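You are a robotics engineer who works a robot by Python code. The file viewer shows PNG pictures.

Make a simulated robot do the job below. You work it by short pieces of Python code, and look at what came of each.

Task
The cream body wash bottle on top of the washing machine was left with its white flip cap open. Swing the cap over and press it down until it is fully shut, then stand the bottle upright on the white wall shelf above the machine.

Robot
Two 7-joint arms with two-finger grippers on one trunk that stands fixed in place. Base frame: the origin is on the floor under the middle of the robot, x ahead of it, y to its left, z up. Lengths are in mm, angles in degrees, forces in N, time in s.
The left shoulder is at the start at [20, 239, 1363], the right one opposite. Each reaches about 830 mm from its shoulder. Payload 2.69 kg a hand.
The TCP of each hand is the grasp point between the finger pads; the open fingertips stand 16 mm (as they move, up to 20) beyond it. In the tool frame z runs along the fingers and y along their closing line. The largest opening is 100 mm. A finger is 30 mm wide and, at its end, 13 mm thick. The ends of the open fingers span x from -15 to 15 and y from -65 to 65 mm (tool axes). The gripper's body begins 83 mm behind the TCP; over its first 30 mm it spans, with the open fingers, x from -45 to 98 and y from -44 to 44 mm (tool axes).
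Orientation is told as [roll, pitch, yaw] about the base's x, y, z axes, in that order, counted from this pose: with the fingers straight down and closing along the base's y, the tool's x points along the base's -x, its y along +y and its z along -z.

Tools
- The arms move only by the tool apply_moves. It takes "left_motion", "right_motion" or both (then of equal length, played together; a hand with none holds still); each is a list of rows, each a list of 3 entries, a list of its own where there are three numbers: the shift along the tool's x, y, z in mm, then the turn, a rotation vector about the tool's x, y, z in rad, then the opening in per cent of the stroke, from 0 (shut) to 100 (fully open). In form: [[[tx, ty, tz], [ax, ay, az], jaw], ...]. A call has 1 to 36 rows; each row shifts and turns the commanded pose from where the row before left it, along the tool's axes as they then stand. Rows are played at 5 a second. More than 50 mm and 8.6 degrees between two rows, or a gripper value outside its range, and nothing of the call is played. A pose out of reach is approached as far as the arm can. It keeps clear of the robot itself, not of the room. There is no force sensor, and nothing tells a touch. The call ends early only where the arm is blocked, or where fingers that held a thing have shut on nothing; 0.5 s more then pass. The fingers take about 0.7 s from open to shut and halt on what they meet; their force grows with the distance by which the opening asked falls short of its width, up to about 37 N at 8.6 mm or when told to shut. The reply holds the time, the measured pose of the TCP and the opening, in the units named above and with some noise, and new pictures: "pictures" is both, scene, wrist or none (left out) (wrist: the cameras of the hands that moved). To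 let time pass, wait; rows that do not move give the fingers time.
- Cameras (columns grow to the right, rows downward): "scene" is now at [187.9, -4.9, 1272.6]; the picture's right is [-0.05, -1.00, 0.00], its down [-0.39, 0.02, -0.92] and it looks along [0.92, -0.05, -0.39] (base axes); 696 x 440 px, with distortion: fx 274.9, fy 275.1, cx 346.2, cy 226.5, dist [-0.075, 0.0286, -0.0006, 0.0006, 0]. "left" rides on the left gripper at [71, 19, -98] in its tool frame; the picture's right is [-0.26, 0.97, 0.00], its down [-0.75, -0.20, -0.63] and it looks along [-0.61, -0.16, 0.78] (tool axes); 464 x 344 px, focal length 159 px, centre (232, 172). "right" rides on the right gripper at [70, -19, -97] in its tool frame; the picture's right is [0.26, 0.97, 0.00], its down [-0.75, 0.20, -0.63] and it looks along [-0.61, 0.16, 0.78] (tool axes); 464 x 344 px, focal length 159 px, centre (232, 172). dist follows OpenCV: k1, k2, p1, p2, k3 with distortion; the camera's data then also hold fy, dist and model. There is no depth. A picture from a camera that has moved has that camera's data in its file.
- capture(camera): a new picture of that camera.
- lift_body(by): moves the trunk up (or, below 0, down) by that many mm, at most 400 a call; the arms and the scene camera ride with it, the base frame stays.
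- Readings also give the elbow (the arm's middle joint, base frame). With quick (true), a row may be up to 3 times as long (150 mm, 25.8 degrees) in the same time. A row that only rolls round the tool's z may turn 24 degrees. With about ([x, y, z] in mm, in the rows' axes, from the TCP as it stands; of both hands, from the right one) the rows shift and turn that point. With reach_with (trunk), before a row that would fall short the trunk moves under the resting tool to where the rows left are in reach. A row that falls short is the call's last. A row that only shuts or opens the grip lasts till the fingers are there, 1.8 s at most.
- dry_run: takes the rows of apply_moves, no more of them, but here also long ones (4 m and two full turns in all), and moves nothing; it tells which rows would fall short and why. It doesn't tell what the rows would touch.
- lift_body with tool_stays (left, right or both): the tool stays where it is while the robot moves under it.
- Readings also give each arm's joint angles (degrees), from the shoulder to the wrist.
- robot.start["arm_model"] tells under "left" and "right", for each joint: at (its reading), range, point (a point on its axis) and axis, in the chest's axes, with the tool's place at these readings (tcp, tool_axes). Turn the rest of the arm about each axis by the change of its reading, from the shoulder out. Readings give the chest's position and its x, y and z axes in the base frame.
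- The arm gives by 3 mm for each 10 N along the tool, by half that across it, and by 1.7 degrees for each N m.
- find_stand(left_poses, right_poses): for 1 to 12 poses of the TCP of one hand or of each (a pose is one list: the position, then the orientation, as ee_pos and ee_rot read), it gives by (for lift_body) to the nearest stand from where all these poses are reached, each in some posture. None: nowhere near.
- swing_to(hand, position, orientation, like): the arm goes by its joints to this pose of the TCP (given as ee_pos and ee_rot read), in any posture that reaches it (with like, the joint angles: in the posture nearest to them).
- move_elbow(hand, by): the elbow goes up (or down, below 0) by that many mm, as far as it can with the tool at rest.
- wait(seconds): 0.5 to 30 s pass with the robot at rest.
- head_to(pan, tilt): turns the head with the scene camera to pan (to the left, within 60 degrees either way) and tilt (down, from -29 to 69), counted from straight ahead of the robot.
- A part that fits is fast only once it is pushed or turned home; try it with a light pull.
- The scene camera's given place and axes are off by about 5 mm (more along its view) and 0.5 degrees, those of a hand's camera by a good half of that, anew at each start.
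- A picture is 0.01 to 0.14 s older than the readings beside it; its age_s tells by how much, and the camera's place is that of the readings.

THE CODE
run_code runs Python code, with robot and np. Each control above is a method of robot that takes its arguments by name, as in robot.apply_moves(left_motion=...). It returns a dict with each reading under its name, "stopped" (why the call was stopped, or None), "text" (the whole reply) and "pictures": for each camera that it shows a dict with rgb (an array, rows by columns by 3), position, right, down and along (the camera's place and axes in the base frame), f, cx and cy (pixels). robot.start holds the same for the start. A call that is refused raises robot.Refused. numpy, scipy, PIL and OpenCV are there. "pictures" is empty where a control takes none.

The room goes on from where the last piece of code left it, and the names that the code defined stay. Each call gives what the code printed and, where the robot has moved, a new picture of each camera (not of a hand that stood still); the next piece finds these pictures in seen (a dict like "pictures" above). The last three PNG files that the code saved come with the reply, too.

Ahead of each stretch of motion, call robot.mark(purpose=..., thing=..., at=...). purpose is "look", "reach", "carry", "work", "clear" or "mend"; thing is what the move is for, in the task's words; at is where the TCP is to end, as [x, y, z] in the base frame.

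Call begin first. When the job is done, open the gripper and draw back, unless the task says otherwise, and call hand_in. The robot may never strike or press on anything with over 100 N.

Request:
begin()

```text
The code runs in /workdir/runs/start0.
clock: 0.0
left_ee_pos: [355.5, 83.1, 1598.7]
left_ee_rot: [0.2, 0.0, 0.0]
left_grip_width: 100.1
left_joint angles: [163.2, 7.9, 54.1, 61.6, -20.7, -112.7, 44.0]
left_elbow: [131.9, 258.2, 1664.7]
right_ee_pos: [445.3, -289.0, 1548.3]
right_ee_rot: [0.0, 0.1, 0.2]
right_grip_width: 99.9
right_joint angles: [162.1, 18.3, 23.4, 61.5, -24.7, -105.9, 10.7]
right_elbow: [141.0, -328.9, 1648.7]
trunk travel left (down, up): [-590.0, 100.0]
chest position: [23.7, 0.4, 1361.9]
chest axes: [[0.9999, 0.0, -0.0172], [0.0, 1.0, 0.0], [0.0172, 0.0, 0.9999]]
head pan, tilt: [-2.9, 22.1]
at 0 s; pictures: scene, right, left
```

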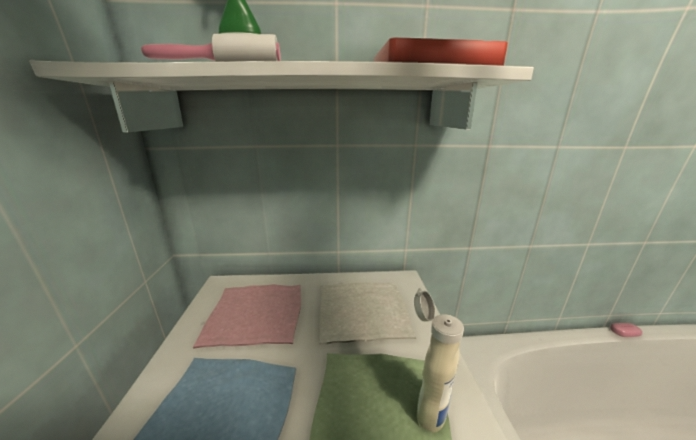

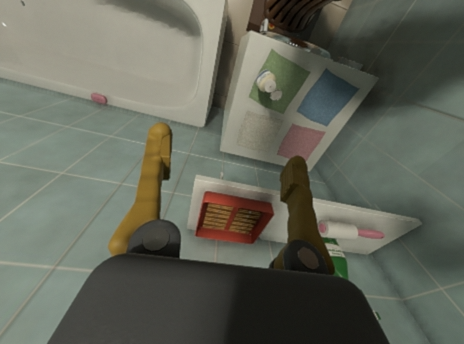

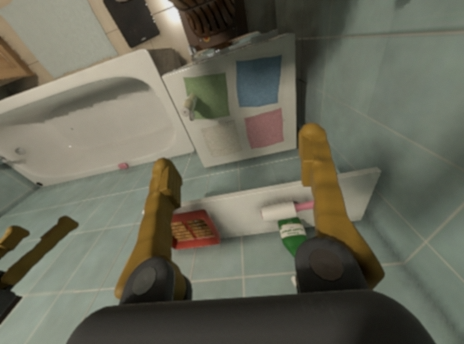

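```python
import cv2, json
from PIL import Image
s=robot.start
for k,v in s.items():
    if k!='pictures': print(k,v)
for k,p in s['pictures'].items():
    print(k,{a:b for a,b in p.items() if a!='rgb'})
def crop(p,box,sc,name):
    im=Image.fromarray(p['rgb']).crop(box)
    im=im.resize((int(im.width*sc),int(im.height*sc)),Image.BICUBIC); im.save(name)
crop(s['pictures']['scene'],(380,270,500,440),6,'a.png')
crop(s['pictures']['right'],(230,40,330,140),8,'b.png')
```

```text
stopped None
text clock: 0.0
left_ee_pos: [355.5, 83.1, 1598.7]
left_ee_rot: [0.2, 0.0, 0.0]
left_grip_width: 100.1
left_joint angles: [163.2, 7.9, 54.1, 61.6, -20.7, -112.7, 44.0]
left_elbow: [131.9, 258.2, 1664.7]
right_ee_pos: [445.3, -289.0, 1548.3]
right_ee_rot: [0.0, 0.1, 0.2]
right_grip_width: 99.9
right_joint angles: [162.1, 18.3, 23.4, 61.5, -24.7, -105.9, 10.7]
right_elbow: [141.0, -328.9, 1648.7]
trunk travel left (down, up): [-590.0, 100.0]
chest position: [23.7, 0.4, 1361.9]
chest axes: [[0.9999, 0.0, -0.0172], [0.0, 1.0, 0.0], [0.0172, 0.0, 0.9999]]
head pan, tilt: [-2.9, 22.1]
clock 0.0
left_ee_pos [355.5, 83.1, 1598.7]
left_ee_rot [0.2, 0.0, 0.0]
left_grip_width 100.1
left_joint angles [163.2, 7.9, 54.1, 61.6, -20.7, -112.7, 44.0]
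left_elbow [131.9, 258.2, 1664.7]
right_ee_pos [445.3, -289.0, 1548.3]
right_ee_rot [0.0, 0.1, 0.2]
right_grip_width 99.9
right_joint angles [162.1, 18.3, 23.4, 61.5, -24.7, -105.9, 10.7]
right_elbow [141.0, -328.9, 1648.7]
trunk travel left (down, up) [-590.0, 100.0]
chest position [23.7, 0.4, 1361.9]
chest axes [[0.9999, 0.0, -0.0172], [0.0, 1.0, 0.0], [0.0172, 0.0, 0.9999]]
head pan, tilt [-2.9, 22.1]
arm_model {'left': {'at': [163.22, 7.94, 54.14, 61.61, -20.69, -112.72, 43.97], 'range': [[-66.0, 170.0], [-23.0, 147.0], [-147.0, 147.0], [2.0, 144.0], [-164.0, 164.0], [-115.0, 115.0], [-172.0, 172.0]], 'point': [[-3.5, 169.8, 0.4], [-3.5, 238.9, 0.4], [22.6, 252.2, 92.6], [101.0, 259.6, 306.1], [161.6, 213.5, 370.5], [293.3, 83.9, 453.0], [295.2, 84.0, 398.0]], 'axis': [[0.0, -1.0, 0.0], [-0.9623, 0.0, 0.2721], [-0.2695, -0.1381, -0.953], [0.7579, 0.5802, -0.2984], [-0.6508, 0.6405, -0.4077], [-0.6929, -0.7205, -0.0257], [-0.0348, -0.0023, 0.9994]], 'slides': [False, False, False, False, False, False, False], 'tcp': [300.4, 84.4, 248.1], 'tool_axes': [[-0.9994, -0.0013, -0.0348], [-0.0013, 1.0, 0.0022], [0.0348, 0.0023, -0.9994]]}, 'right': {'at': [162.12, 18.35, 23.43, 61.45, -24.7, -105.87, 10.68], 'range': [[-66.0, 170.0], [-23.0, 147.0], [-147.0, 147.0], [2.0, 144.0], [-164.0, 164.0], [-115.0, 115.0], [-172.0, 172.0]], 'point': [[-3.5, -169.7, 0.4], [-3.5, -238.8, 0.4], [23.2, -269.2, 88.3], [112.5, -329.1, 288.9], [195.7, -325.3, 343.6], [384.9, -288.7, 405.4], [386.8, -288.7, 350.4]], 'axis': [[0.0, -1.0, 0.0], [0.9569, 0.0, -0.2905], [0.2758, -0.3147, 0.9082], [-0.2966, 0.8709, 0.3919], [0.9349, 0.1812, 0.3051], [0.1881, -0.9821, 0.0067], [0.0338, -0.0003, -0.9994]], 'slides': [False, False, False, False, False, False, False], 'tcp': [391.8, -288.7, 200.5], 'tool_axes':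 [[-0.9994, -0.0029, -0.0338], [-0.0029, 1.0, -0.0004], [0.0338, -0.0003, -0.9994]]}}
scene {'position': array([ 187.9,   -4.9, 1272.6]), 'right': array([-5.000e-02, -9.987e-01,  8.000e-04]), 'down': array([-0.3911,  0.0188, -0.9202]), 'along': array([ 0.919 , -0.0463, -0.3915]), 'f': 274.9, 'cx': 346.2, 'cy': 226.5, 'fy': 275.1, 'dist': array([-0.075 ,  0.0286, -0.0006,  0.0006,  0.    ]), 'model': 'radial', 'age_s': 0.033}
right {'position': array([ 375.8, -307.5, 1645.3]), 'right': array([-2.608e-01,  9.654e-01, -1.000e-04]), 'down': array([0.7502, 0.2027, 0.6293]), 'along': array([ 0.6076,  0.1641, -0.7771]), 'f': 159.1, 'cx': 232.0, 'cy': 172.0, 'age_s': 0.051}
left {'position': array([ 285.1,  101.8, 1698.3]), 'right': array([0.2568, 0.9665, 0.002 ]), 'down': array([ 0.7508, -0.2008,  0.6291]), 'along': array([ 0.6085, -0.16  , -0.7773]), 'f': 159.1, 'cx': 232.0, 'cy': 172.0, 'age_s': 0.04}
at 0 s; pictures: a.png, b.png
```

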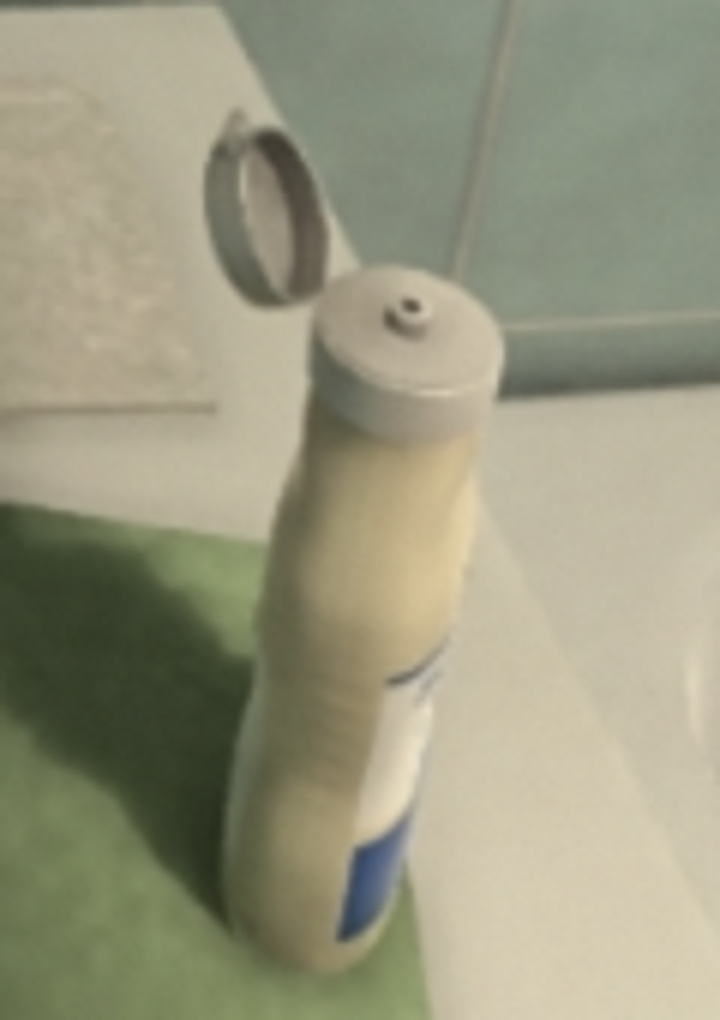

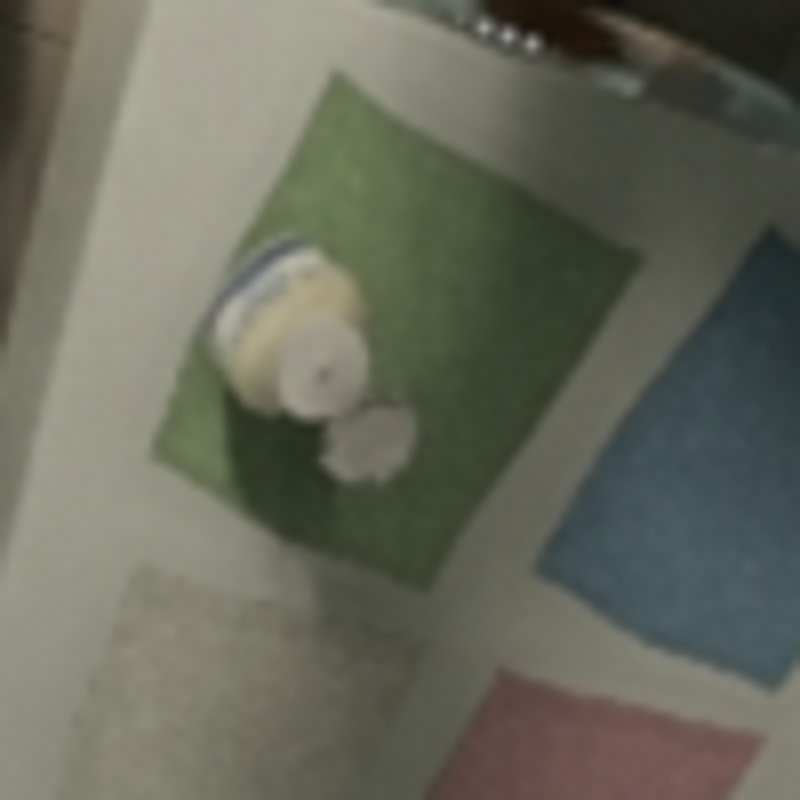

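```python
from scipy.spatial.transform import Rotation as Rot
P0=s['pictures']
def ray(p,u,v):
    if 'dist' in p:
        K=np.array([[p['f'],0,p['cx']],[0,p['fy'],p['cy']],[0,0,1]])
        x,y=cv2.undistortPointsIter(np.array([[[u,v]]],float),K,np.array(p['dist']),None,None,(3,100,1e-9))[0,0]
    else: x,y=(u-p['cx'])/p['f'],(v-p['cy'])/p['f']
    d=x*np.array(p['right'])+y*np.array(p['down'])+np.array(p['along'])
    return np.array(p['position'],float),d/np.linalg.norm(d)
def proj(p,X):
    X=np.atleast_2d(X)-np.array(p['position'])
    z=X@np.array(p['along']);x=X@np.array(p['right'])/z;y=X@np.array(p['down'])/z
    if 'dist' in p:
        k1,k2,p1,p2,k3=p['dist'];r2=x*x+y*y;g=1+k1*r2+k2*r2*r2
        x,y=x*g+2*p1*x*y+p2*(r2+2*x*x),y*g+p1*(r2+2*y*y)+2*p2*x*y
    return np.c_[p['cx']+p['f']*x,p['cy']+p.get('fy',p['f'])*y]
def tri(*rs):
    A=np.zeros((3,3));b=np.zeros(3)
    for o,d in rs:
        M=np.eye(3)-np.outer(d,d);A+=M;b+=M@o
    X=np.linalg.solve(A,b)
    return X.round(1),[round(float(np.linalg.norm(np.cross(X-o,d))),1) for o,d in rs]
def onz(r,z):
    o,d=r;return (o+d*(z-o[2])/d[2]).round(1)
def onx(r,x):
    o,d=r;return (o+d*(x-o[0])/d[0]).round(1)
S,R_,L_=P0['scene'],P0['right'],P0['left']
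print('nozzle',tri(ray(S,447.8,320.3),ray(R_,269.9,86.1)))
print('tab',tri(ray(S,419,288.5),ray(R_,276.7,99.5)))
print('green far left',tri(ray(S,327,353),ray(R_,283,113.5)))
print('blue far right',tri(ray(S,297,367),ray(R_,297,111)))
crop(L_,(140,20,400,280),4,'a.png')
crop(R_,(170,150,440,290),4,'b.png')
crop(S,(0,0,560,150),2.5,'c.png')
```

```text
nozzle (array([ 453.8, -149.5, 1025.3]), [0.1, 0.1])
tab (array([ 482.8, -116.9, 1055.3]), [0.5, 0.5])
green far left (array([574.1,  11.5, 842.4]), [1.4, 1.4])
blue far right (array([542.3,  67.8, 847.2]), [1.5, 1.5])
at 0 s; pictures: a.png, b.png, c.png
```

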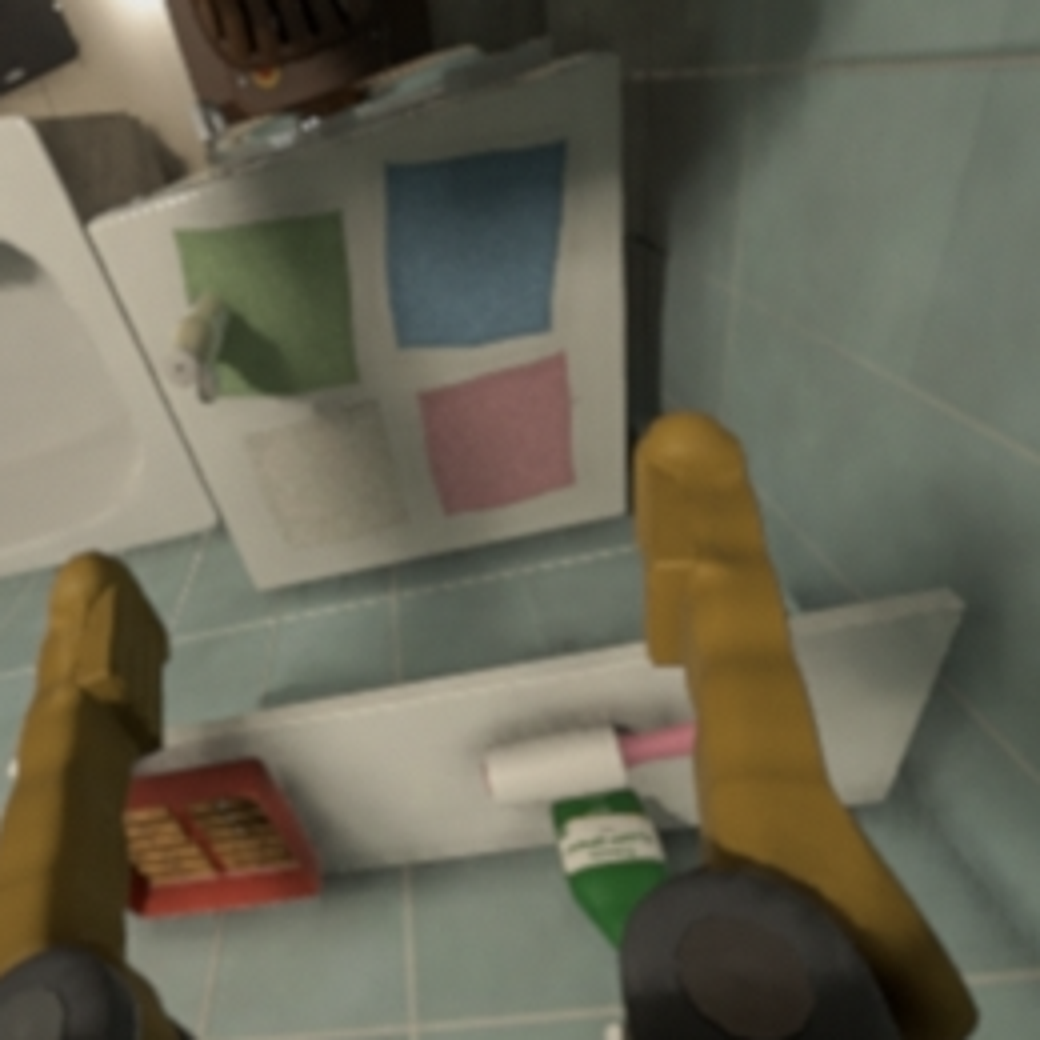

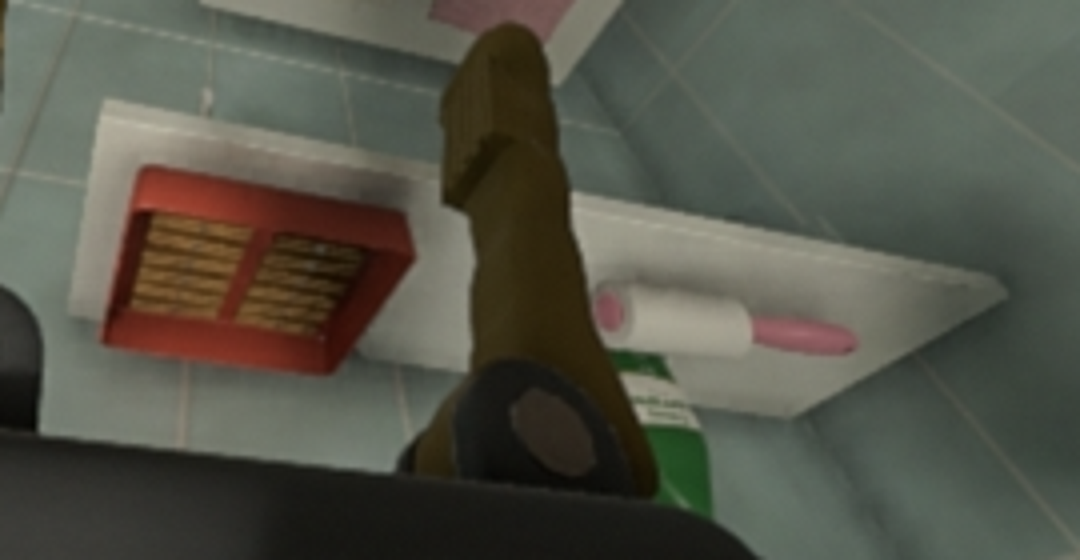

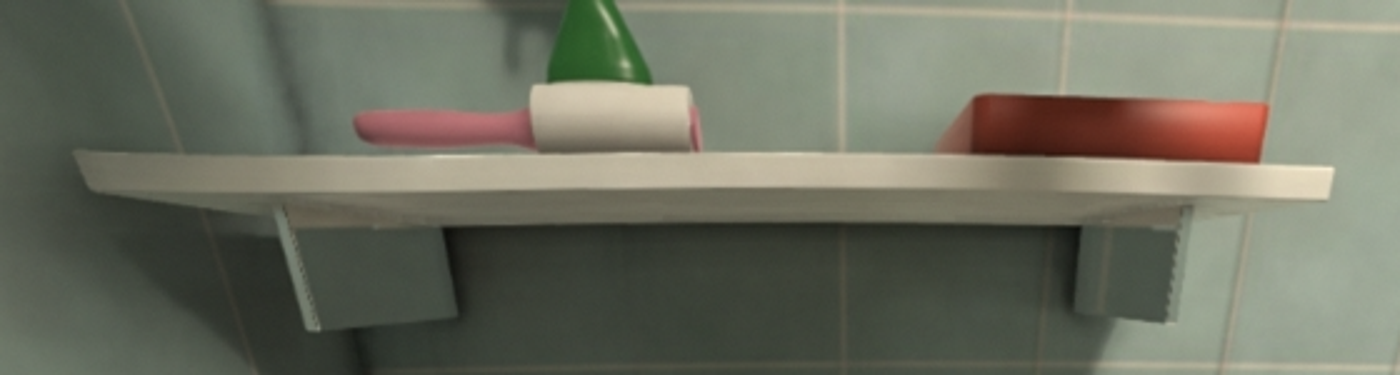

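```python
def c2(box,sc,u,v): return box[0]+u/sc-0.5, box[1]+v/sc-0.5
Ls=lambda u,v: ray(L_,*c2((140,20),4,u,v))
Rs=lambda u,v: ray(R_,*c2((170,150),4,u,v))
Ss=lambda u,v: ray(S,*c2((0,0),2.5,u,v))
print('shelf front right top',tri(Ss(1333,167),Rs(103,108)))
print('shelf front left top',tri(Ss(75,150),Rs(1008,290),Ls(963,603)))
print('nozzle',tri(ray(S,447.8,320.3),ray(R_,269.9,86.1),Ls(181,369)))
print('red FL top',tri(Ss(975,96),Rs(415,255)))
print('red FR top',tri(Ss(1268,104),Rs(137,203)))
zs=tri(Ss(75,150),Rs(1008,290),Ls(963,603))[0][2]
for n,r in dict(backL=Ls(885,803),back=Ls(410,865),front=Ls(400,692),redFL=Ls(258,758),redFLr=Rs(403,212),backR=Rs(70,315),gb=Ls(555,800)).items(): print(n,onz(r,zs))
print('roller end',tri(Ss(697,122),Rs(608,312),Ls(487,775)))
print('machine corners',tri(ray(S,416,270),Ls(262,588)),tri(ray(S,211,276),Ls(625,515)))
for n,r in dict(FR=Ls(88,228),FL=Ls(618,55)).items(): print(n,onz(r,845))
print(onz(ray(S,433,432),845))
# averaged scene picture
ims=[robot.capture(camera='scene')['pictures']['scene'] for i in range(8)]
Sa=dict(ims[0]);Sa['rgb']=np.mean([i['rgb'] for i in ims],0).astype(np.uint8)
crop(Sa,(400,280,480,360),12,'a.png')
crop(Sa,(390,320,490,440),8,'b.png')
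```

```text
shelf front right top (array([ 654.2, -326.4, 1341.5]), [3.2, 3.2])
shelf front left top (array([ 661.8,  434.6, 1341.9]), [4.1, 8.0, 4.6])
nozzle (array([ 452.4, -147.7, 1024. ]), [2.4, 2.1, 4.0])
red FL top (array([ 694.5, -102.2, 1381. ]), [3.5, 3.5])
red FR top (array([ 689.1, -294.5, 1382. ]), [2.0, 2.0])
backL [ 921.3  443.8 1341.9]
back [ 913.2  -20.2 1341.9]
front [ 652.4   30.  1341.9]
redFL [ 701.7 -110.9 1341.9]
redFLr [ 694.1 -106.4 1341.9]
backR [ 893.7 -327.9 1341.9]
gb [ 834.2  138.7 1341.9]
roller end (array([ 735.4,   82.7, 1371.7]), [3.8, 5.0, 1.5])
machine corners (array([ 862.1, -240.5,  842.6]), [2.8, 2.8]) (array([886.7, 361.2, 823.6]), [1.1, 1.1])
FR [ 317.6 -243.5  845. ]
FL [319.7 354.1 845. ]
[ 418.9 -143.7  845. ]
at 0 s; pictures: a.png, b.png
```

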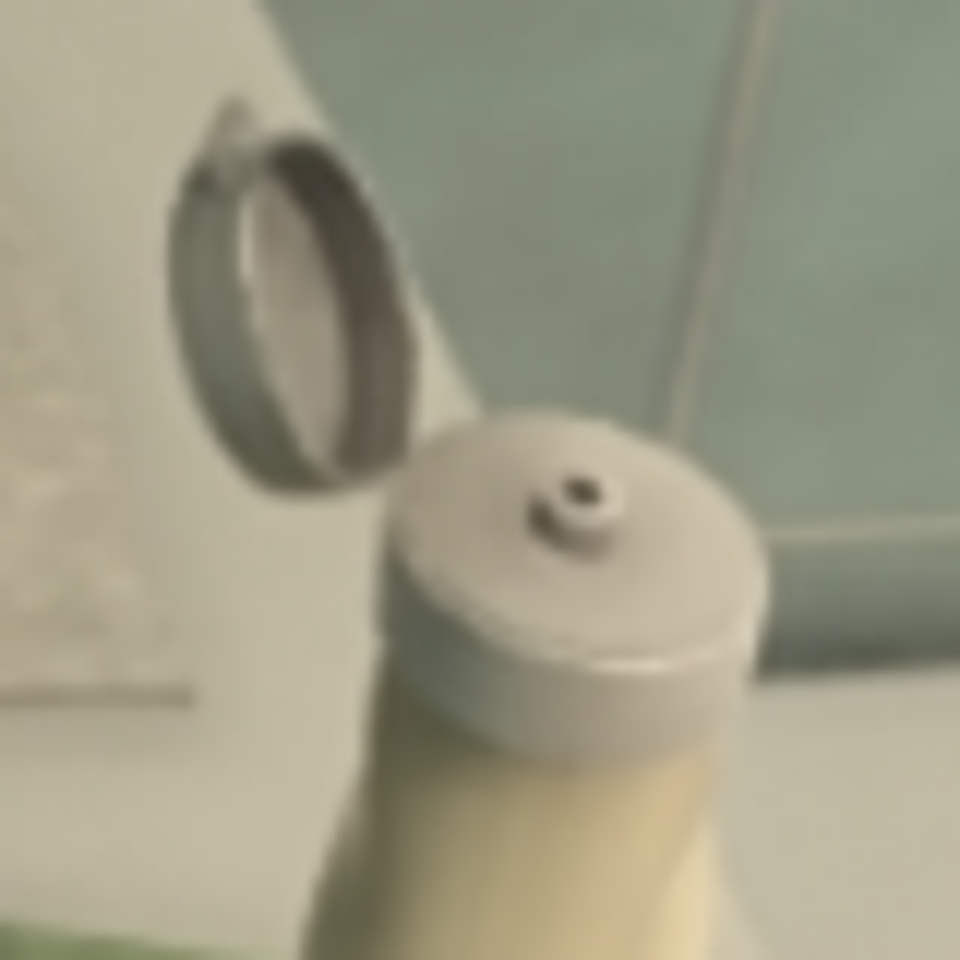

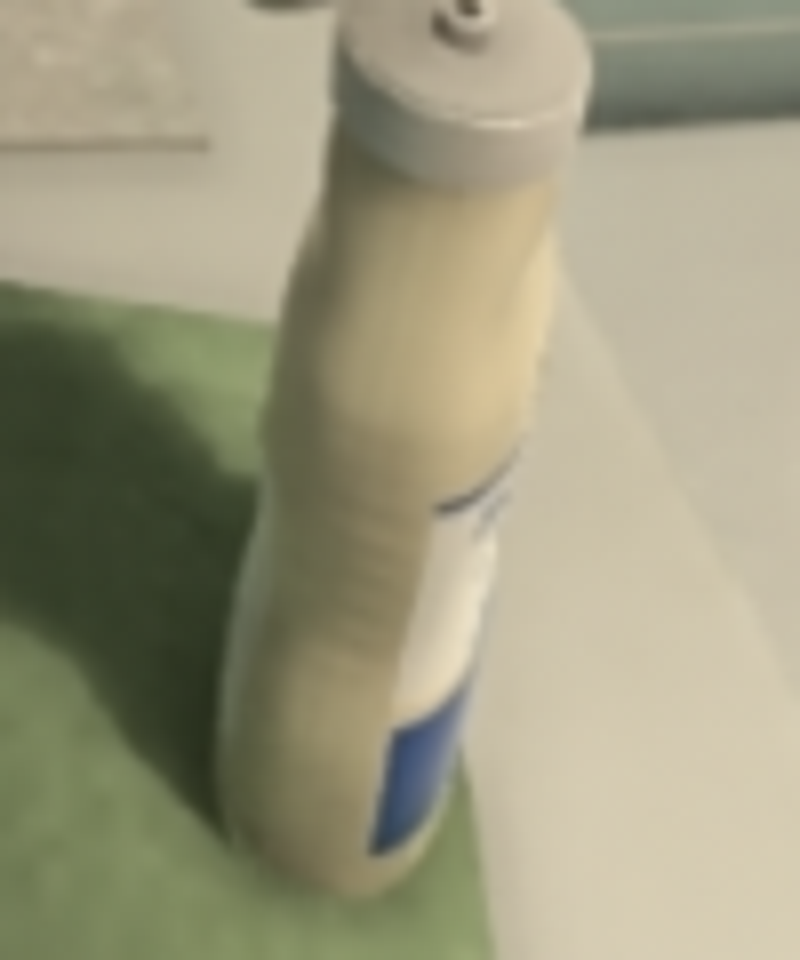

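```python
print('wall corner',onx(ray(S,173,255),900),onx(ray(S,147,147),900))
print(tri(ray(S,173,255),Rs(622,130)))
Sc=lambda u,v: ray(Sa,*c2((400,280),12,u,v))
print('noz',tri(Sc(583,492),ray(R_,269.9,86.1)))
pts=np.array([onz(Sc(u,v),1020) for u,v in [(388,510),(420,445),(480,415),(540,408),(620,425),(700,470),(755,530),(768,580),(735,640),(660,667),(560,660),(470,615),(405,555)]])
def fitc(p):
    A=np.c_[2*p[:,:2],np.ones(len(p))];b=(p[:,:2]**2).sum(1);c=np.linalg.lstsq(A,b,rcond=None)[0];r=np.sqrt(c[2]+c[0]**2+c[1]**2)
    return c[:2].round(1),round(r,1),(np.linalg.norm(p[:,:2]-c[:2],axis=1)-r).round(1)
print(fitc(pts))
AM=s['arm_model']
chest=np.array(s['chest position']);CA=np.array(s['chest axes']).T
def fk(h,q,chest=chest,CA=CA):
    m=AM[h];Rm=np.eye(3);t=np.zeros(3);js=[]
    for i in range(7):
        p=np.array(m['point'][i]);a=np.array(m['axis'][i]);a=a/np.linalg.norm(a)
        js.append(chest+CA@(Rm@p+t))
        Ri=Rot.from_rotvec(a*np.radians(q[i]-m['at'][i])).as_matrix()
        t=t+Rm@(p-Ri@p);Rm=Rm@Ri
    return chest+CA@(Rm@np.array(m['tcp'])+t),CA@Rm@np.array(m['tool_axes']).T,np.array(js)
for h in ('left','right'):
    a,b,c=fk(h,s[h+'_joint angles']);print(a,b.round(3),c.round(0))
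    a,b,c=fk(h,s[h+'_joint angles'],CA=CA.T);print(a,b.round(3),c[3].round(0))
```

```text
wall corner [900.  467.4 888.7] [ 900.   459.5 1195.6]
(array([891.1, 457.4, 890.8]), [4.8, 4.8])
noz (array([ 453.7, -149.6, 1025.2]), [0.1, 0.1])
(array([ 453.1, -149.6]), np.float64(19.7), array([ 0.2, -0.4, -0.1,  0.4,  0.3, -0.2, -0.1, -0. , -0. ,  0. ,  0.3,
       -0.4,  0.2]))
[ 328.60646983   84.70841725 1604.58124335] [[-1.    -0.002  0.018]
 [-0.002  1.     0.003]
 [-0.018  0.003 -1.   ]] [[  20.  170. 1362.]
 [  20.  239. 1362.]
 [  48.  253. 1454.]
 [ 130.  260. 1666.]
 [ 192.  214. 1729.]
 [ 325.   84. 1810.]
 [ 326.   84. 1755.]]
[ 320.07948014   84.70841725 1614.92439601] [[-0.999 -0.002  0.052]
 [-0.002  1.     0.003]
 [-0.052  0.003 -0.999]] [ 120.  260. 1670.]
[ 418.80798498 -288.13962015 1555.26234068] [[-1.    -0.003  0.015]
 [-0.003  1.    -0.002]
 [-0.015 -0.002 -1.   ]] [[  20. -169. 1362.]
 [  20. -238. 1362.]
 [  48. -269. 1450.]
 [ 141. -328. 1649.]
 [ 225. -325. 1702.]
 [ 416. -288. 1760.]
 [ 417. -288. 1705.]]
[ 411.92386797 -288.13962015 1568.73699602] [[-0.999 -0.003  0.049]
 [-0.003  1.    -0.002]
 [-0.049 -0.002 -0.999]] [ 131. -328. 1653.]
at 0 s; pictures: none, as the robot has not moved
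```

```python
def tilt(p,deg):
    Rm=Rot.from_euler('y',deg,degrees=True).as_matrix();q=dict(p)
    for k in ('position','right','down','along'): q[k]=Rm@np.array(p[k])
    return q
for dg in (-1,0,1):
    St=tilt(S,dg);St_=lambda u,v: ray(St,*c2((0,0),2.5,u,v))
    print(dg,tri(ray(St,447.8,320.3),ray(R_,269.9,86.1),Ls(181,369)),tri(St_(1333,167),Rs(103,108)),tri(St_(75,150),Rs(1008,290),Ls(963,603)),tri(ray(St,297,367),ray(R_,297,111),Ls(397,348)),tri(ray(St,195,358),Ls(550,330)),tri(ray(St,301,286),Ls(447,515)),sep='\n   ')
T1=Rot.from_euler('y',0.985,degrees=True).as_matrix()
def fk2(h,q,dz=0):
    return fk(h,q,T1@(chest+[0,0,dz]),T1@CA)
for h in ('left','right'): print(fk2(h,s[h+'_joint angles'])[0])
R0=np.diag([-1.,1,-1])
def e2R(e): return Rot.from_euler('xyz',e,degrees=True).as_matrix()@R0
def R2e(Rm): return Rot.from_matrix(Rm@R0.T).as_euler('xyz',degrees=True)
def frame(az,down,camup=True):
    a,d=np.radians([az,down]);z=np.array([np.cos(a)*np.cos(d),np.sin(a)*np.cos(d),-np.sin(d)])
    y=np.array([-np.sin(a),np.cos(a),0])*(-1 if camup else 1)
    return np.c_[np.cross(y,z),y,z]
from scipy.optimize import least_squares
def ik(h,p,Rm,q0,dz=0,w=0.02):
    rg=np.array(AM[h]['range'])
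    def f(q):
        a,b,_=fk2(h,q,dz)
        return np.r_[a-p,300*Rot.from_matrix(b@Rm.T).as_rotvec(),w*(q-q0)]
    r=least_squares(f,np.clip(q0,rg[:,0]+1,rg[:,1]-1),bounds=(rg[:,0],rg[:,1]))
    return r.x,np.linalg.norm(r.fun[:6])
def sols(h,p,Rm,n=25,dz=0):
    rg=np.array(AM[h]['range']);rs=np.random.RandomState(0);out=[]
    for i in range(n):
        q,e=ik(h,np.array(p,float),Rm,np.array(s[h+'_joint angles']) if i==0 else rs.uniform(rg[:,0],rg[:,1]),dz)
        if e<1: out.append(q)
    out.sort(key=lambda q:fk2(h,q,dz)[2][3][2])
    for q in out: print(q.round(0),'elbow',fk2(h,q,dz)[2][3].round(0))
print('left grasp camup');sols('left',[453,-150,945],frame(-42,10))
print('left shelf camup');sols('left',[730,-10,1442],frame(-20,10))
```

```text
-1
   (array([ 451.3, -150.4, 1020.7]), [6.5, 3.6, 4.5])
   (array([ 638.9, -328.1, 1355.1]), [0.3, 0.3])
   (array([ 653.2,  432.7, 1348.8]), [16.2, 15.1, 5.1])
   (array([543.4,  71.5, 838.1]), [2.0, 2.3, 0.7])
   (array([567.9, 269. , 841.5]), [4.0, 4.0])
   (array([802.9,  88. , 843.9]), [1.0, 1.0])
0
   (array([ 452.4, -147.7, 1024. ]), [2.4, 2.1, 4.0])
   (array([ 654.2, -326.4, 1341.5]), [3.2, 3.2])
   (array([ 661.8,  434.6, 1341.9]), [4.1, 8.0, 4.6])
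   (array([542.5,  69.7, 844.7]), [2.9, 1.2, 2.8])
   (array([570.3, 265.5, 842.2]), [0.2, 0.2])
   (array([807.7,  87.3, 836.4]), [1.7, 1.7])
1
   (array([ 453.6, -145.1, 1027.5]), [6.2, 4.8, 5.0])
   (array([ 669.5, -324.7, 1327.7]), [6.6, 6.6])
   (array([ 670.2,  436.3, 1334.9]), [9.9, 7.1, 7.7])
   (array([541.6,  67.8, 851.6]), [4.5, 0.8, 5.2])
   (array([573. , 262.2, 842.6]), [4.5, 4.5])
   (array([812.5,  86.5, 829. ]), [2.3, 2.3])
[ 356.14170029   84.70841725 1598.69517665]
[ 445.48206253 -288.13962015 1547.8329395 ]
left grasp camup
[  7.  -4. 134.  76. -51.   5.  54.] elbow [ 100.  195. 1046.]
[  5.  -7. 139.  76.   1.   3.  -4.] elbow [  86.  181. 1046.]
[ 17.   3. 118.  76. 111. -16. -93.] elbow [ 144.  228. 1054.]
[ 31.   7.  97.  76. 116. -31. -77.] elbow [ 207.  249. 1083.]
[ 34.   7.  91.  76. 118. -34. -74.] elbow [ 222.  251. 1092.]
[ 35.   7.  90.  76. 118. -35. -73.] elbow [ 226.  251. 1095.]
[ 37.   7.  88.  76. 119. -37. -72.] elbow [ 232.  251. 1099.]
[ 38.   7.  86.  76. -60.  38. 109.] elbow [ 237.  250. 1102.]
[ 42.   7.  80.  76. 123. -42. -67.] elbow [ 253.  248. 1115.]
[ 44.   6.  76.  76. 124. -44. -65.] elbow [ 261.  245. 1122.]
[ 52.   3.  65.  76. 130. -51. -58.] elbow [ 287.  232. 1149.]
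[ 54.   3.  62.  76. 131. -52. -56.] elbow [ 293.  228. 1155.]
[ 71. -14.  30.  76. 152. -68. -33.] elbow [ 325.  147. 1231.]
[ 71. -15.  29.  76. -28.  69. 148.] elbow [ 325.  143. 1234.]
[ 75. -23.  18.  76. 161. -73. -23.] elbow [ 318.  105. 1254.]
left shelf camup
[ 75.  -2. 147.  70.  14.  57.  22.] elbow [ 359.  211. 1295.]
[ 83.   7. 128.  70.  23.  53.  37.] elbow [ 366.  255. 1334.]
[ 94.  13. 108.  70.  31.  47.  53.] elbow [ 364.  282. 1386.]
[ 95.  13. 106.  70.  31.  46.  55.] elbow [ 363.  284. 1392.]
[ 107.   14.   85.   70. -143.  -39. -110.] elbow [ 352.  289. 1447.]
[ 111.   14.   79.   70. -142.  -36. -105.] elbow [ 347.  287. 1465.]
[120.  10.  62.  70.  39.  30.  90.] elbow [ 332.  272. 1506.]
[ 122.    9.   58.   70. -141.  -28.  -85.] elbow [ 327.  265. 1516.]
[125.   8.  53.  70.  39.  26. 100.] elbow [ 322.  258. 1526.]
[127.   5.  48.  70.  37.  24. 107.] elbow [ 315.  247. 1538.]
[132.  -0.  37.  70.  31.  19. 125.] elbow [ 301.  221. 1557.]
[ 140.  -23.    1.   70.  -23.   17. -142.] elbow [ 260.  113. 1567.]
[140. -23.   1.  70. 157. -17.  38.] elbow [ 260.  113. 1567.]
[136.  -5.  28.  70.  22.  16. 144.] elbow [ 290.  196. 1567.]
[140. -20.   6.  70. 164. -15.  25.] elbow [ 265.  128. 1571.]
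[140. -20.   6.  70. 164. -15.  25.] elbow [ 265.  128. 1571.]
[140. -20.   6.  70. 164. -15.  25.] elbow [ 265.  128. 1571.]
[ 140.  -19.    7.   70.  -15.   15. -157.] elbow [ 266.  131. 1571.]
at 0 s; pictures: none, as the robot has not moved
```

```python
C=np.array([453.3,-149.6,0])
Sb=lambda u,v: ray(Sa,*c2((390,320),8,u,v))
def closest(r):
    o,d=r;t=((C-o)[:2]@d[:2])/(d[:2]@d[:2]);X=o+t*d
    return round(X[2]),round(float((d[0]*(X-C)[1]-d[1]*(X-C)[0])/np.linalg.norm(d[:2])),1)
print([closest(Sb(*p)) for p in [(335,60),(330,140),(320,200),(290,280),(275,350),(265,430),(262,490),(240,570),(222,660),(216,750),(225,830)]])
print([closest(Sb(*p)) for p in [(590,90),(565,180),(558,250),(552,310),(538,390),(520,460),(500,560),(485,650),(465,750),(440,830)]])
# lid rim fit
rim=np.array([c2((400,280),12,*p) for p in [(243,200),(243,260),(258,340),(285,415),(320,470),(408,420),(417,350),(395,260),(360,185),(320,142),(275,145)]])
def lidpts(az,th,r=19.7,off=0,hs=20.5,hz=1020.5,n=200):
    a,t=np.radians([az,th]);h=np.array([np.cos(a),np.sin(a),0]);w=np.array([-np.sin(a),np.cos(a),0]);Z=np.array([0,0,1.])
    d=-np.cos(t)*h+np.sin(t)*Z;nn=np.sin(t)*h+np.cos(t)*Z
    ph=np.linspace(0,2*np.pi,n)[:,None]
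    return C+hs*h+hz*Z+hs*d+off*nn+r*(np.cos(ph)*d+np.sin(ph)*w)
def f(x):
    q=proj(Sa,lidpts(*x,n=2000));return np.linalg.norm(rim[:,None]-q[None],axis=2).min(1)
r=least_squares(f,[48,125],diff_step=1e-3);print(r.x,r.fun.round(2))
def overlay(p,box,sc,sets,name):
    im=np.array(Image.fromarray(p['rgb']).crop(box).resize((int((box[2]-box[0])*sc),int((box[3]-box[1])*sc)),Image.BICUBIC))
    for X,col in zip(sets,[(255,0,0),(0,0,255),(0,255,0),(255,0,255),(0,255,255)]*3):
        for u,v in proj(p,X): cv2.circle(im,(int((u+.5-box[0])*sc),int((v+.5-box[1])*sc)),2,col,-1)
    Image.fromarray(im).save(name)
sets=[lidpts(*r.x,n=50),lidpts(*r.x,off=8,n=50),lidpts(r.x[0],0,n=50)]
overlay(Sa,(400,280,480,360),12,sets,'a.png')
def avg(cam,n=8):
    ims=[robot.capture(camera=cam)['pictures'][cam] for i in range(n)]
    p=dict(ims[0]);p['rgb']=np.mean([i['rgb'] for i in ims],0).astype(np.uint8)
    for k in ('position','right','down','along'): p[k]=np.mean([i[k] for i in ims],0)
    return p
Ra=avg('right');La=avg('left')
overlay(Ra,(245,60,295,110),18,sets,'b.png')
print('right press');sols('right',[450,-155,1045],e2R([0,0,48]),n=12)
print('left pre');sols('left',np.array([453,-150,945])-110*frame(-42,10)[:,2],frame(-42,10),n=15)
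```

```text
[(1008, 18.9), (991, 17.4), (977, 17.3), (957, 19.9), (939, 20.3), (918, 19.6), (902, 18.2), (879, 19.5), (851, 19.8), (823, 17.9), (799, 13.3)]
[(1017, -20.2), (998, -19.7), (983, -21.2), (970, -22.5), (951, -23.4), (933, -23.4), (908, -24.2), (884, -25.5), (855, -26.5), (829, -25.8)]
[ 56.114333   116.81872551] [0.48 0.15 0.39 0.73 0.69 0.9  1.2  0.27 0.5  1.12 0.58]
right press
[  48.   30.  127.  104.   56.  107. -172.] elbow [ 268. -381. 1178.]
[ 92.  36.  69. 104. -94. -70.  21.] elbow [ 322. -404. 1356.]
[102.  31.  54. 104. -87. -59.  21.] elbow [ 331. -383. 1402.]
[106.  29.  49. 104. -84. -55.  21.] elbow [ 333. -373. 1418.]
[120.  11.  25. 104. -58. -32.   9.] elbow [ 336. -286. 1493.]
[126. -23.  -5. 104.  42. -26. -71.] elbow [ 305. -115. 1508.]
[123.   3.  18. 104. -42. -26.  -2.] elbow [ 332. -249. 1508.]
[124.   1.  15. 104. 146.  24. 172.] elbow [ 330. -234. 1512.]
[126. -12.   5. 104.   8. -21. -43.] elbow [ 319. -170. 1518.]
left pre
[-10.   6. 139. 100.  -1.   8.  -2.] elbow [   2.  256. 1041.]
[ 34.  23.  82. 100. -60.  47. 101.] elbow [ 207.  339. 1101.]
[ 35.  23.  80. 100. 121. -48. -78.] elbow [ 214.  338. 1105.]
[ 37.  23.  78. 100. 121. -49. -77.] elbow [ 219.  337. 1107.]
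[ 43.  21.  71. 100. 123. -55. -73.] elbow [ 242.  329. 1123.]
[ 44.  21.  69. 100. -56.  56. 108.] elbow [ 249.  327. 1128.]
[ 51.  18.  60. 100. 127. -62. -66.] elbow [ 276.  312. 1148.]
at 0 s; pictures: a.png, b.png
```

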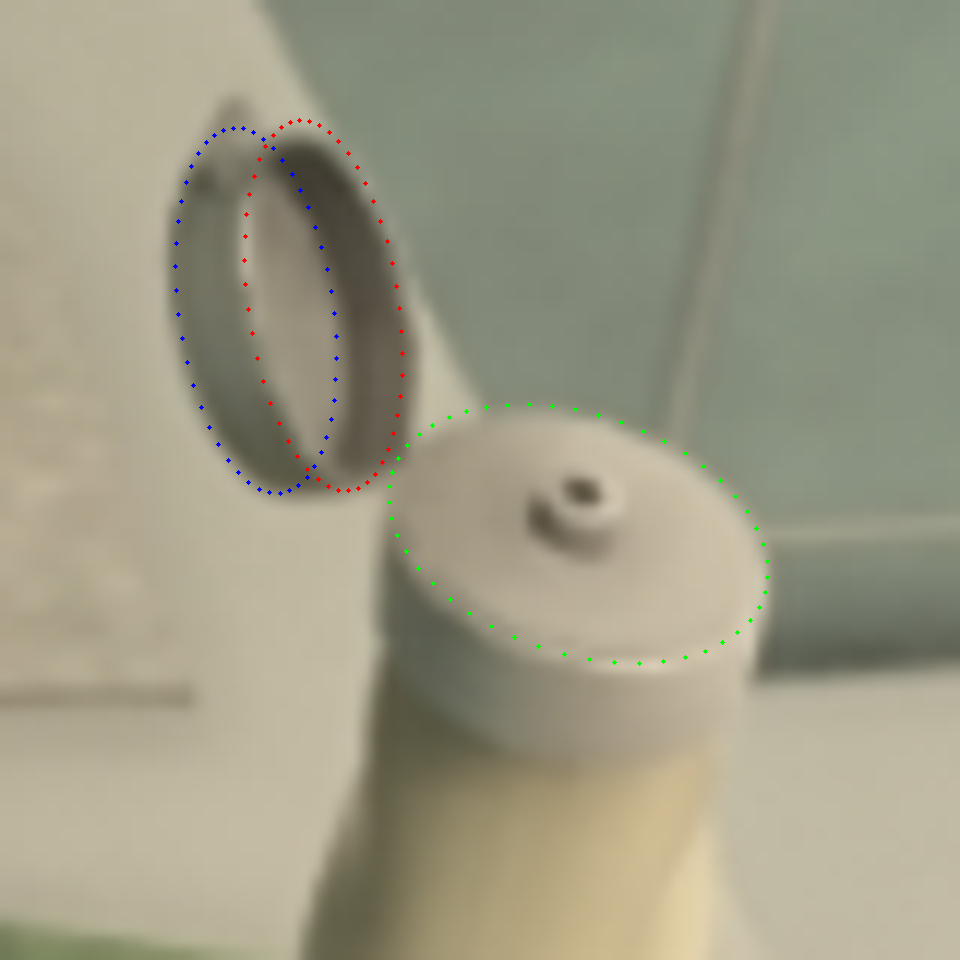

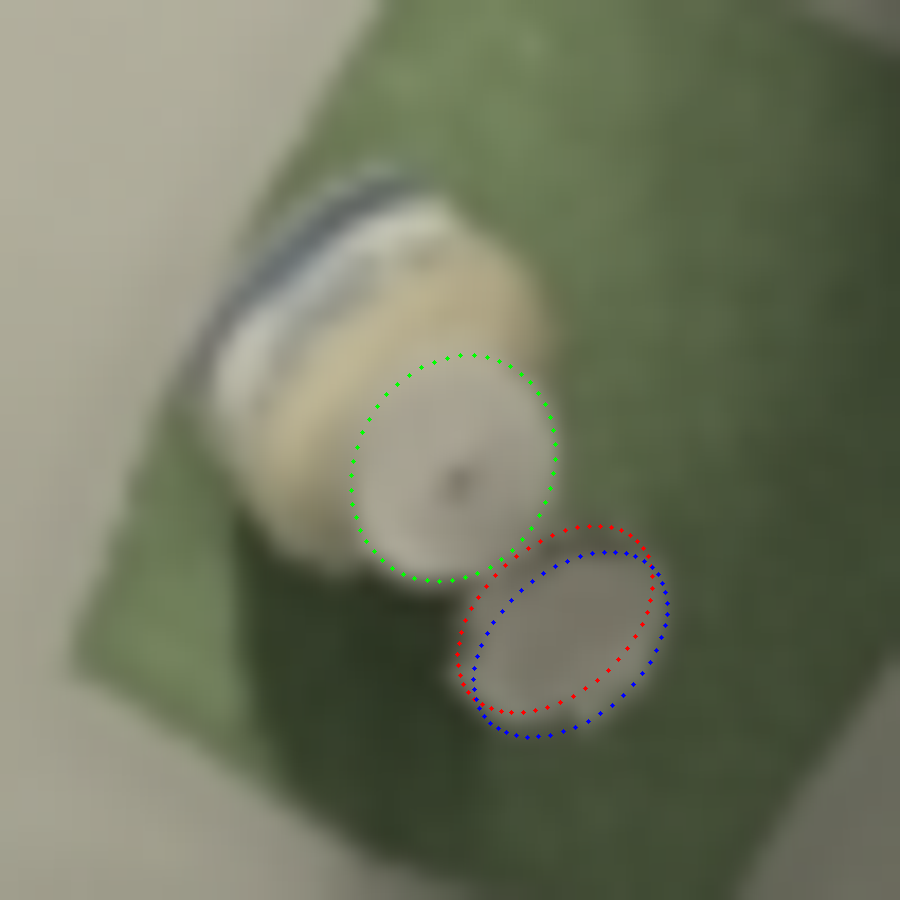

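```python
AZ=51
RL=frame(AZ-90,8);G=np.array([452.5,-150.8,940])
pre=G-115*RL[:,2]
q0=np.array(s['left_joint angles'])
for seed in ([34,23,82,100,-60,47,101],[15,18,110,100,-50,25,70],[-5,8,135,100,-10,8,10],[35,23,80,100,121,-48,-78]):
    q1,e=ik('left',pre,RL,np.array(seed,float));print(q1.round(0),e)
    for t in np.linspace(0,1,11):
        a,b,c=fk2('left',q0+(q1-q0)*t);print('  ',a.round(0),b[:,2].round(2),b[:,0].round(2),'el',c[3].round(0),'wr',c[5].round(0))
def rows(p0,Ra_,wps,step=40,ang=7.5):
    # wps: (pos,R,jaw[,n]); straight pieces
    out=[];p=np.array(p0,float);Rm=Ra_
    for w in wps:
        p1,R1,j=np.array(w[0],float),w[1],w[2]
        rv=Rot.from_matrix(Rm.T@R1).as_rotvec()
        n=w[3] if len(w)>3 else max(1,int(np.ceil(max(np.linalg.norm(p1-p)/step,np.degrees(np.linalg.norm(rv))/ang))))
        d=(p1-p)/n
        for i in range(n):
            out.append([(Rm.T@d).tolist(),(rv/n).tolist(),float(j)]);Rm=Rm@Rot.from_rotvec(rv/n).as_matrix()
        p=p1
    return out
rl=rows(s['left_ee_pos'],e2R(s['left_ee_rot']),[(pre,RL,100)]);print(len(rl))
print(robot.dry_run(left_motion=rl)['text'])
H=np.array([np.cos(np.radians(AZ)),np.sin(np.radians(AZ)),0])
RR=e2R([0,0,AZ])
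rr=rows(s['right_ee_pos'],e2R(s['right_ee_rot']),[(C+75*H+[0,0,1130],RR,0),(C+80*H+[0,0,1050],RR,0),(C-8*H+[0,0,1040],RR,0)]);print(len(rr))
print(robot.dry_run(right_motion=rr)['text'])
```

```text
[ 31.  21.  82.  98. -65.  51. 104.] 0.001507750009590829
   [ 356.   85. 1599.] [ 0.  0. -1.] [-1. -0. -0.] el [ 159.  260. 1664.] wr [ 356.   84. 1804.]
   [ 438.   49. 1512.] [-0.01 -0.14 -0.99] [-1.   -0.08  0.02] el [ 224.  266. 1630.] wr [ 439.   78. 1715.]
   [ 495.   11. 1417.] [-0.01 -0.29 -0.96] [-0.98 -0.17  0.07] el [ 279.  273. 1582.] wr [ 497.   72. 1613.]
   [ 526.  -27. 1322.] [-0.02 -0.45 -0.89] [-0.95 -0.26  0.15] el [ 322.  280. 1523.] wr [ 530.   66. 1504.]
   [ 536.  -64. 1233.] [-0.   -0.61 -0.79] [-0.9  -0.35  0.27] el [ 350.  287. 1456.] wr [ 536.   61. 1396.]
   [ 527.  -97. 1156.] [ 0.04 -0.75 -0.66] [-0.81 -0.41  0.42] el [ 362.  294. 1384.] wr [ 519.   56. 1292.]
   [ 506. -121. 1094.] [ 0.12 -0.85 -0.52] [-0.67 -0.45  0.59] el [ 358.  300. 1312.] wr [ 482.   53. 1199.]
   [ 477. -134. 1045.] [ 0.24 -0.9  -0.37] [-0.5  -0.44  0.75] el [ 337.  307. 1243.] wr [ 427.   50. 1120.]
   [ 443. -132. 1008.] [ 0.41 -0.88 -0.24] [-0.29 -0.37  0.88] el [ 302.  314. 1181.] wr [ 360.   49. 1057.]
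   [ 406. -114.  979.] [ 0.59 -0.79 -0.16] [-0.08 -0.25  0.96] el [ 253.  321. 1129.] wr [ 285.   48. 1012.]
   [364. -79. 956.] [ 0.77 -0.62 -0.14] [ 0.11 -0.09  0.99] el [ 195.  328. 1090.] wr [206.  49. 984.]
[  7.  19. 111.  98. -74.  28.  90.] 0.013337469152296772
   [ 356.   85. 1599.] [ 0.  0. -1.] [-1. -0. -0.] el [ 159.  260. 1664.] wr [ 356.   84. 1804.]
   [ 431.   43. 1503.] [-0.06 -0.12 -0.99] [-1.   -0.01  0.06] el [ 233.  264. 1623.] wr [ 443.   68. 1706.]
   [ 473.   -3. 1401.] [-0.13 -0.28 -0.95] [-0.99 -0.03  0.14] el [ 295.  269. 1564.] wr [ 499.   53. 1596.]
   [ 488.  -51. 1304.] [-0.19 -0.45 -0.87] [-0.97 -0.07  0.24] el [ 338.  274. 1492.] wr [ 526.   41. 1483.]
   [ 481.  -98. 1222.] [-0.22 -0.63 -0.74] [-0.92 -0.11  0.36] el [ 361.  279. 1410.] wr [ 526.   32. 1375.]
   [ 464. -137. 1158.] [-0.19 -0.79 -0.57] [-0.84 -0.16  0.51] el [ 362.  284. 1326.] wr [ 504.   26. 1276.]
   [ 443. -165. 1109.] [-0.1  -0.92 -0.39] [-0.72 -0.2   0.67] el [ 341.  290. 1245.] wr [ 464.   23. 1189.]
   [ 425. -175. 1071.] [ 0.07 -0.97 -0.22] [-0.54 -0.22  0.81] el [ 300.  296. 1172.] wr [ 411.   24. 1116.]
   [ 411. -165. 1036.] [ 0.3  -0.95 -0.11] [-0.33 -0.21  0.92] el [ 241.  303. 1113.] wr [ 348.   29. 1058.]
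   [ 393. -133.  997.] [ 0.55 -0.83 -0.08] [-0.1  -0.16  0.98] el [ 169.  309. 1072.] wr [ 279.   37. 1014.]
   [364. -79. 956.] [ 0.77 -0.62 -0.14] [ 0.11 -0.09  0.99] el [  89.  316. 1051.] wr [206.  49. 985.]
[-14.   3. 141.  98. -14.   2.   7.] 0.0027620078785125426
   [ 356.   85. 1599.] [ 0.  0. -1.] [-1. -0. -0.] el [ 159.  260. 1664.] wr [ 356.   84. 1804.]
   [ 401.   16. 1497.] [-0.21 -0.15 -0.97] [-0.96  0.22  0.17] el [ 242.  255. 1617.] wr [ 443.   47. 1695.]
   [ 404.  -52. 1405.] [-0.42 -0.33 -0.85] [-0.87  0.4   0.28] el [ 308.  250. 1548.] wr [ 491.   15. 1578.]
   [ 382. -113. 1339.] [-0.6  -0.5  -0.62] [-0.78  0.53  0.33] el [ 351.  246. 1462.] wr [ 506.  -10. 1466.]
   [ 357. -163. 1302.] [-0.68 -0.66 -0.31] [-0.73  0.59  0.35] el [ 367.  243. 1368.] wr [ 496.  -27. 1366.]
   [ 344. -197. 1284.] [-0.62 -0.79  0.02] [-0.72  0.57  0.39] el [ 355.  240. 1274.] wr [ 470.  -36. 1279.]
   [ 353. -213. 1268.] [-0.4  -0.86  0.31] [-0.72  0.5   0.49] el [ 316.  238. 1187.] wr [ 435.  -35. 1205.]
   [ 379. -208. 1234.] [-0.06 -0.89  0.46] [-0.67  0.38  0.64] el [ 253.  237. 1115.] wr [ 392.  -26. 1140.]
   [ 405. -183. 1168.] [ 0.31 -0.85  0.43] [-0.52  0.23  0.83] el [ 171.  237. 1064.] wr [ 341.   -9. 1081.]
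   [ 407. -139. 1071.] [ 0.62 -0.76  0.21] [-0.25  0.06  0.97] el [  78.  237. 1040.] wr [ 280.   16. 1028.]
   [364. -79. 956.] [ 0.77 -0.62 -0.14] [ 0.11 -0.09  0.99] el [ -18.  237. 1044.] wr [206.  49. 985.]
[ 32.  21.  80.  98. 116. -52. -76.] 0.0014924765918112592
   [ 356.   85. 1599.] [ 0.  0. -1.] [-1. -0. -0.] el [ 159.  260. 1664.] wr [ 356.   84. 1804.]
   [ 368.   35. 1528.] [-0.34 -0.21 -0.92] [-0.9   0.34  0.26] el [ 223.  266. 1630.] wr [ 439.   78. 1715.]
   [ 365.   -8. 1479.] [-0.64 -0.39 -0.66] [-0.72  0.61  0.34] el [ 278.  273. 1583.] wr [ 497.   72. 1614.]
   [ 364.  -41. 1449.] [-0.81 -0.53 -0.27] [-0.59  0.76  0.28] el [ 321.  280. 1524.] wr [ 530.   67. 1506.]
   [ 378.  -64. 1429.] [-0.77 -0.61  0.15] [-0.59  0.79  0.19] el [ 349.  286. 1458.] wr [ 537.   62. 1397.]
   [ 407.  -77. 1400.] [-0.55 -0.66  0.52] [-0.68  0.71  0.18] el [ 362.  293. 1388.] wr [ 520.   57. 1294.]
   [ 444.  -82. 1349.] [-0.19 -0.66  0.72] [-0.76  0.57  0.32] el [ 358.  300. 1316.] wr [ 482.   54. 1200.]
   [ 473.  -82. 1270.] [ 0.22 -0.65  0.73] [-0.73  0.39  0.57] el [ 339.  307. 1248.] wr [ 428.   51. 1121.]
   [ 476.  -80. 1168.] [ 0.56 -0.63  0.54] [-0.55  0.21  0.81] el [ 305.  314. 1186.] wr [ 361.   49. 1058.]
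   [ 441.  -78. 1057.] [ 0.76 -0.62  0.22] [-0.24  0.05  0.97] el [ 258.  321. 1133.] wr [ 286.   48. 1012.]
   [364. -79. 956.] [ 0.77 -0.62 -0.14] [ 0.11 -0.09  0.99] el [ 201.  327. 1093.] wr [206.  49. 985.]
21
every row is in reach
18
every row is in reach
at 0 s; pictures: scene
```

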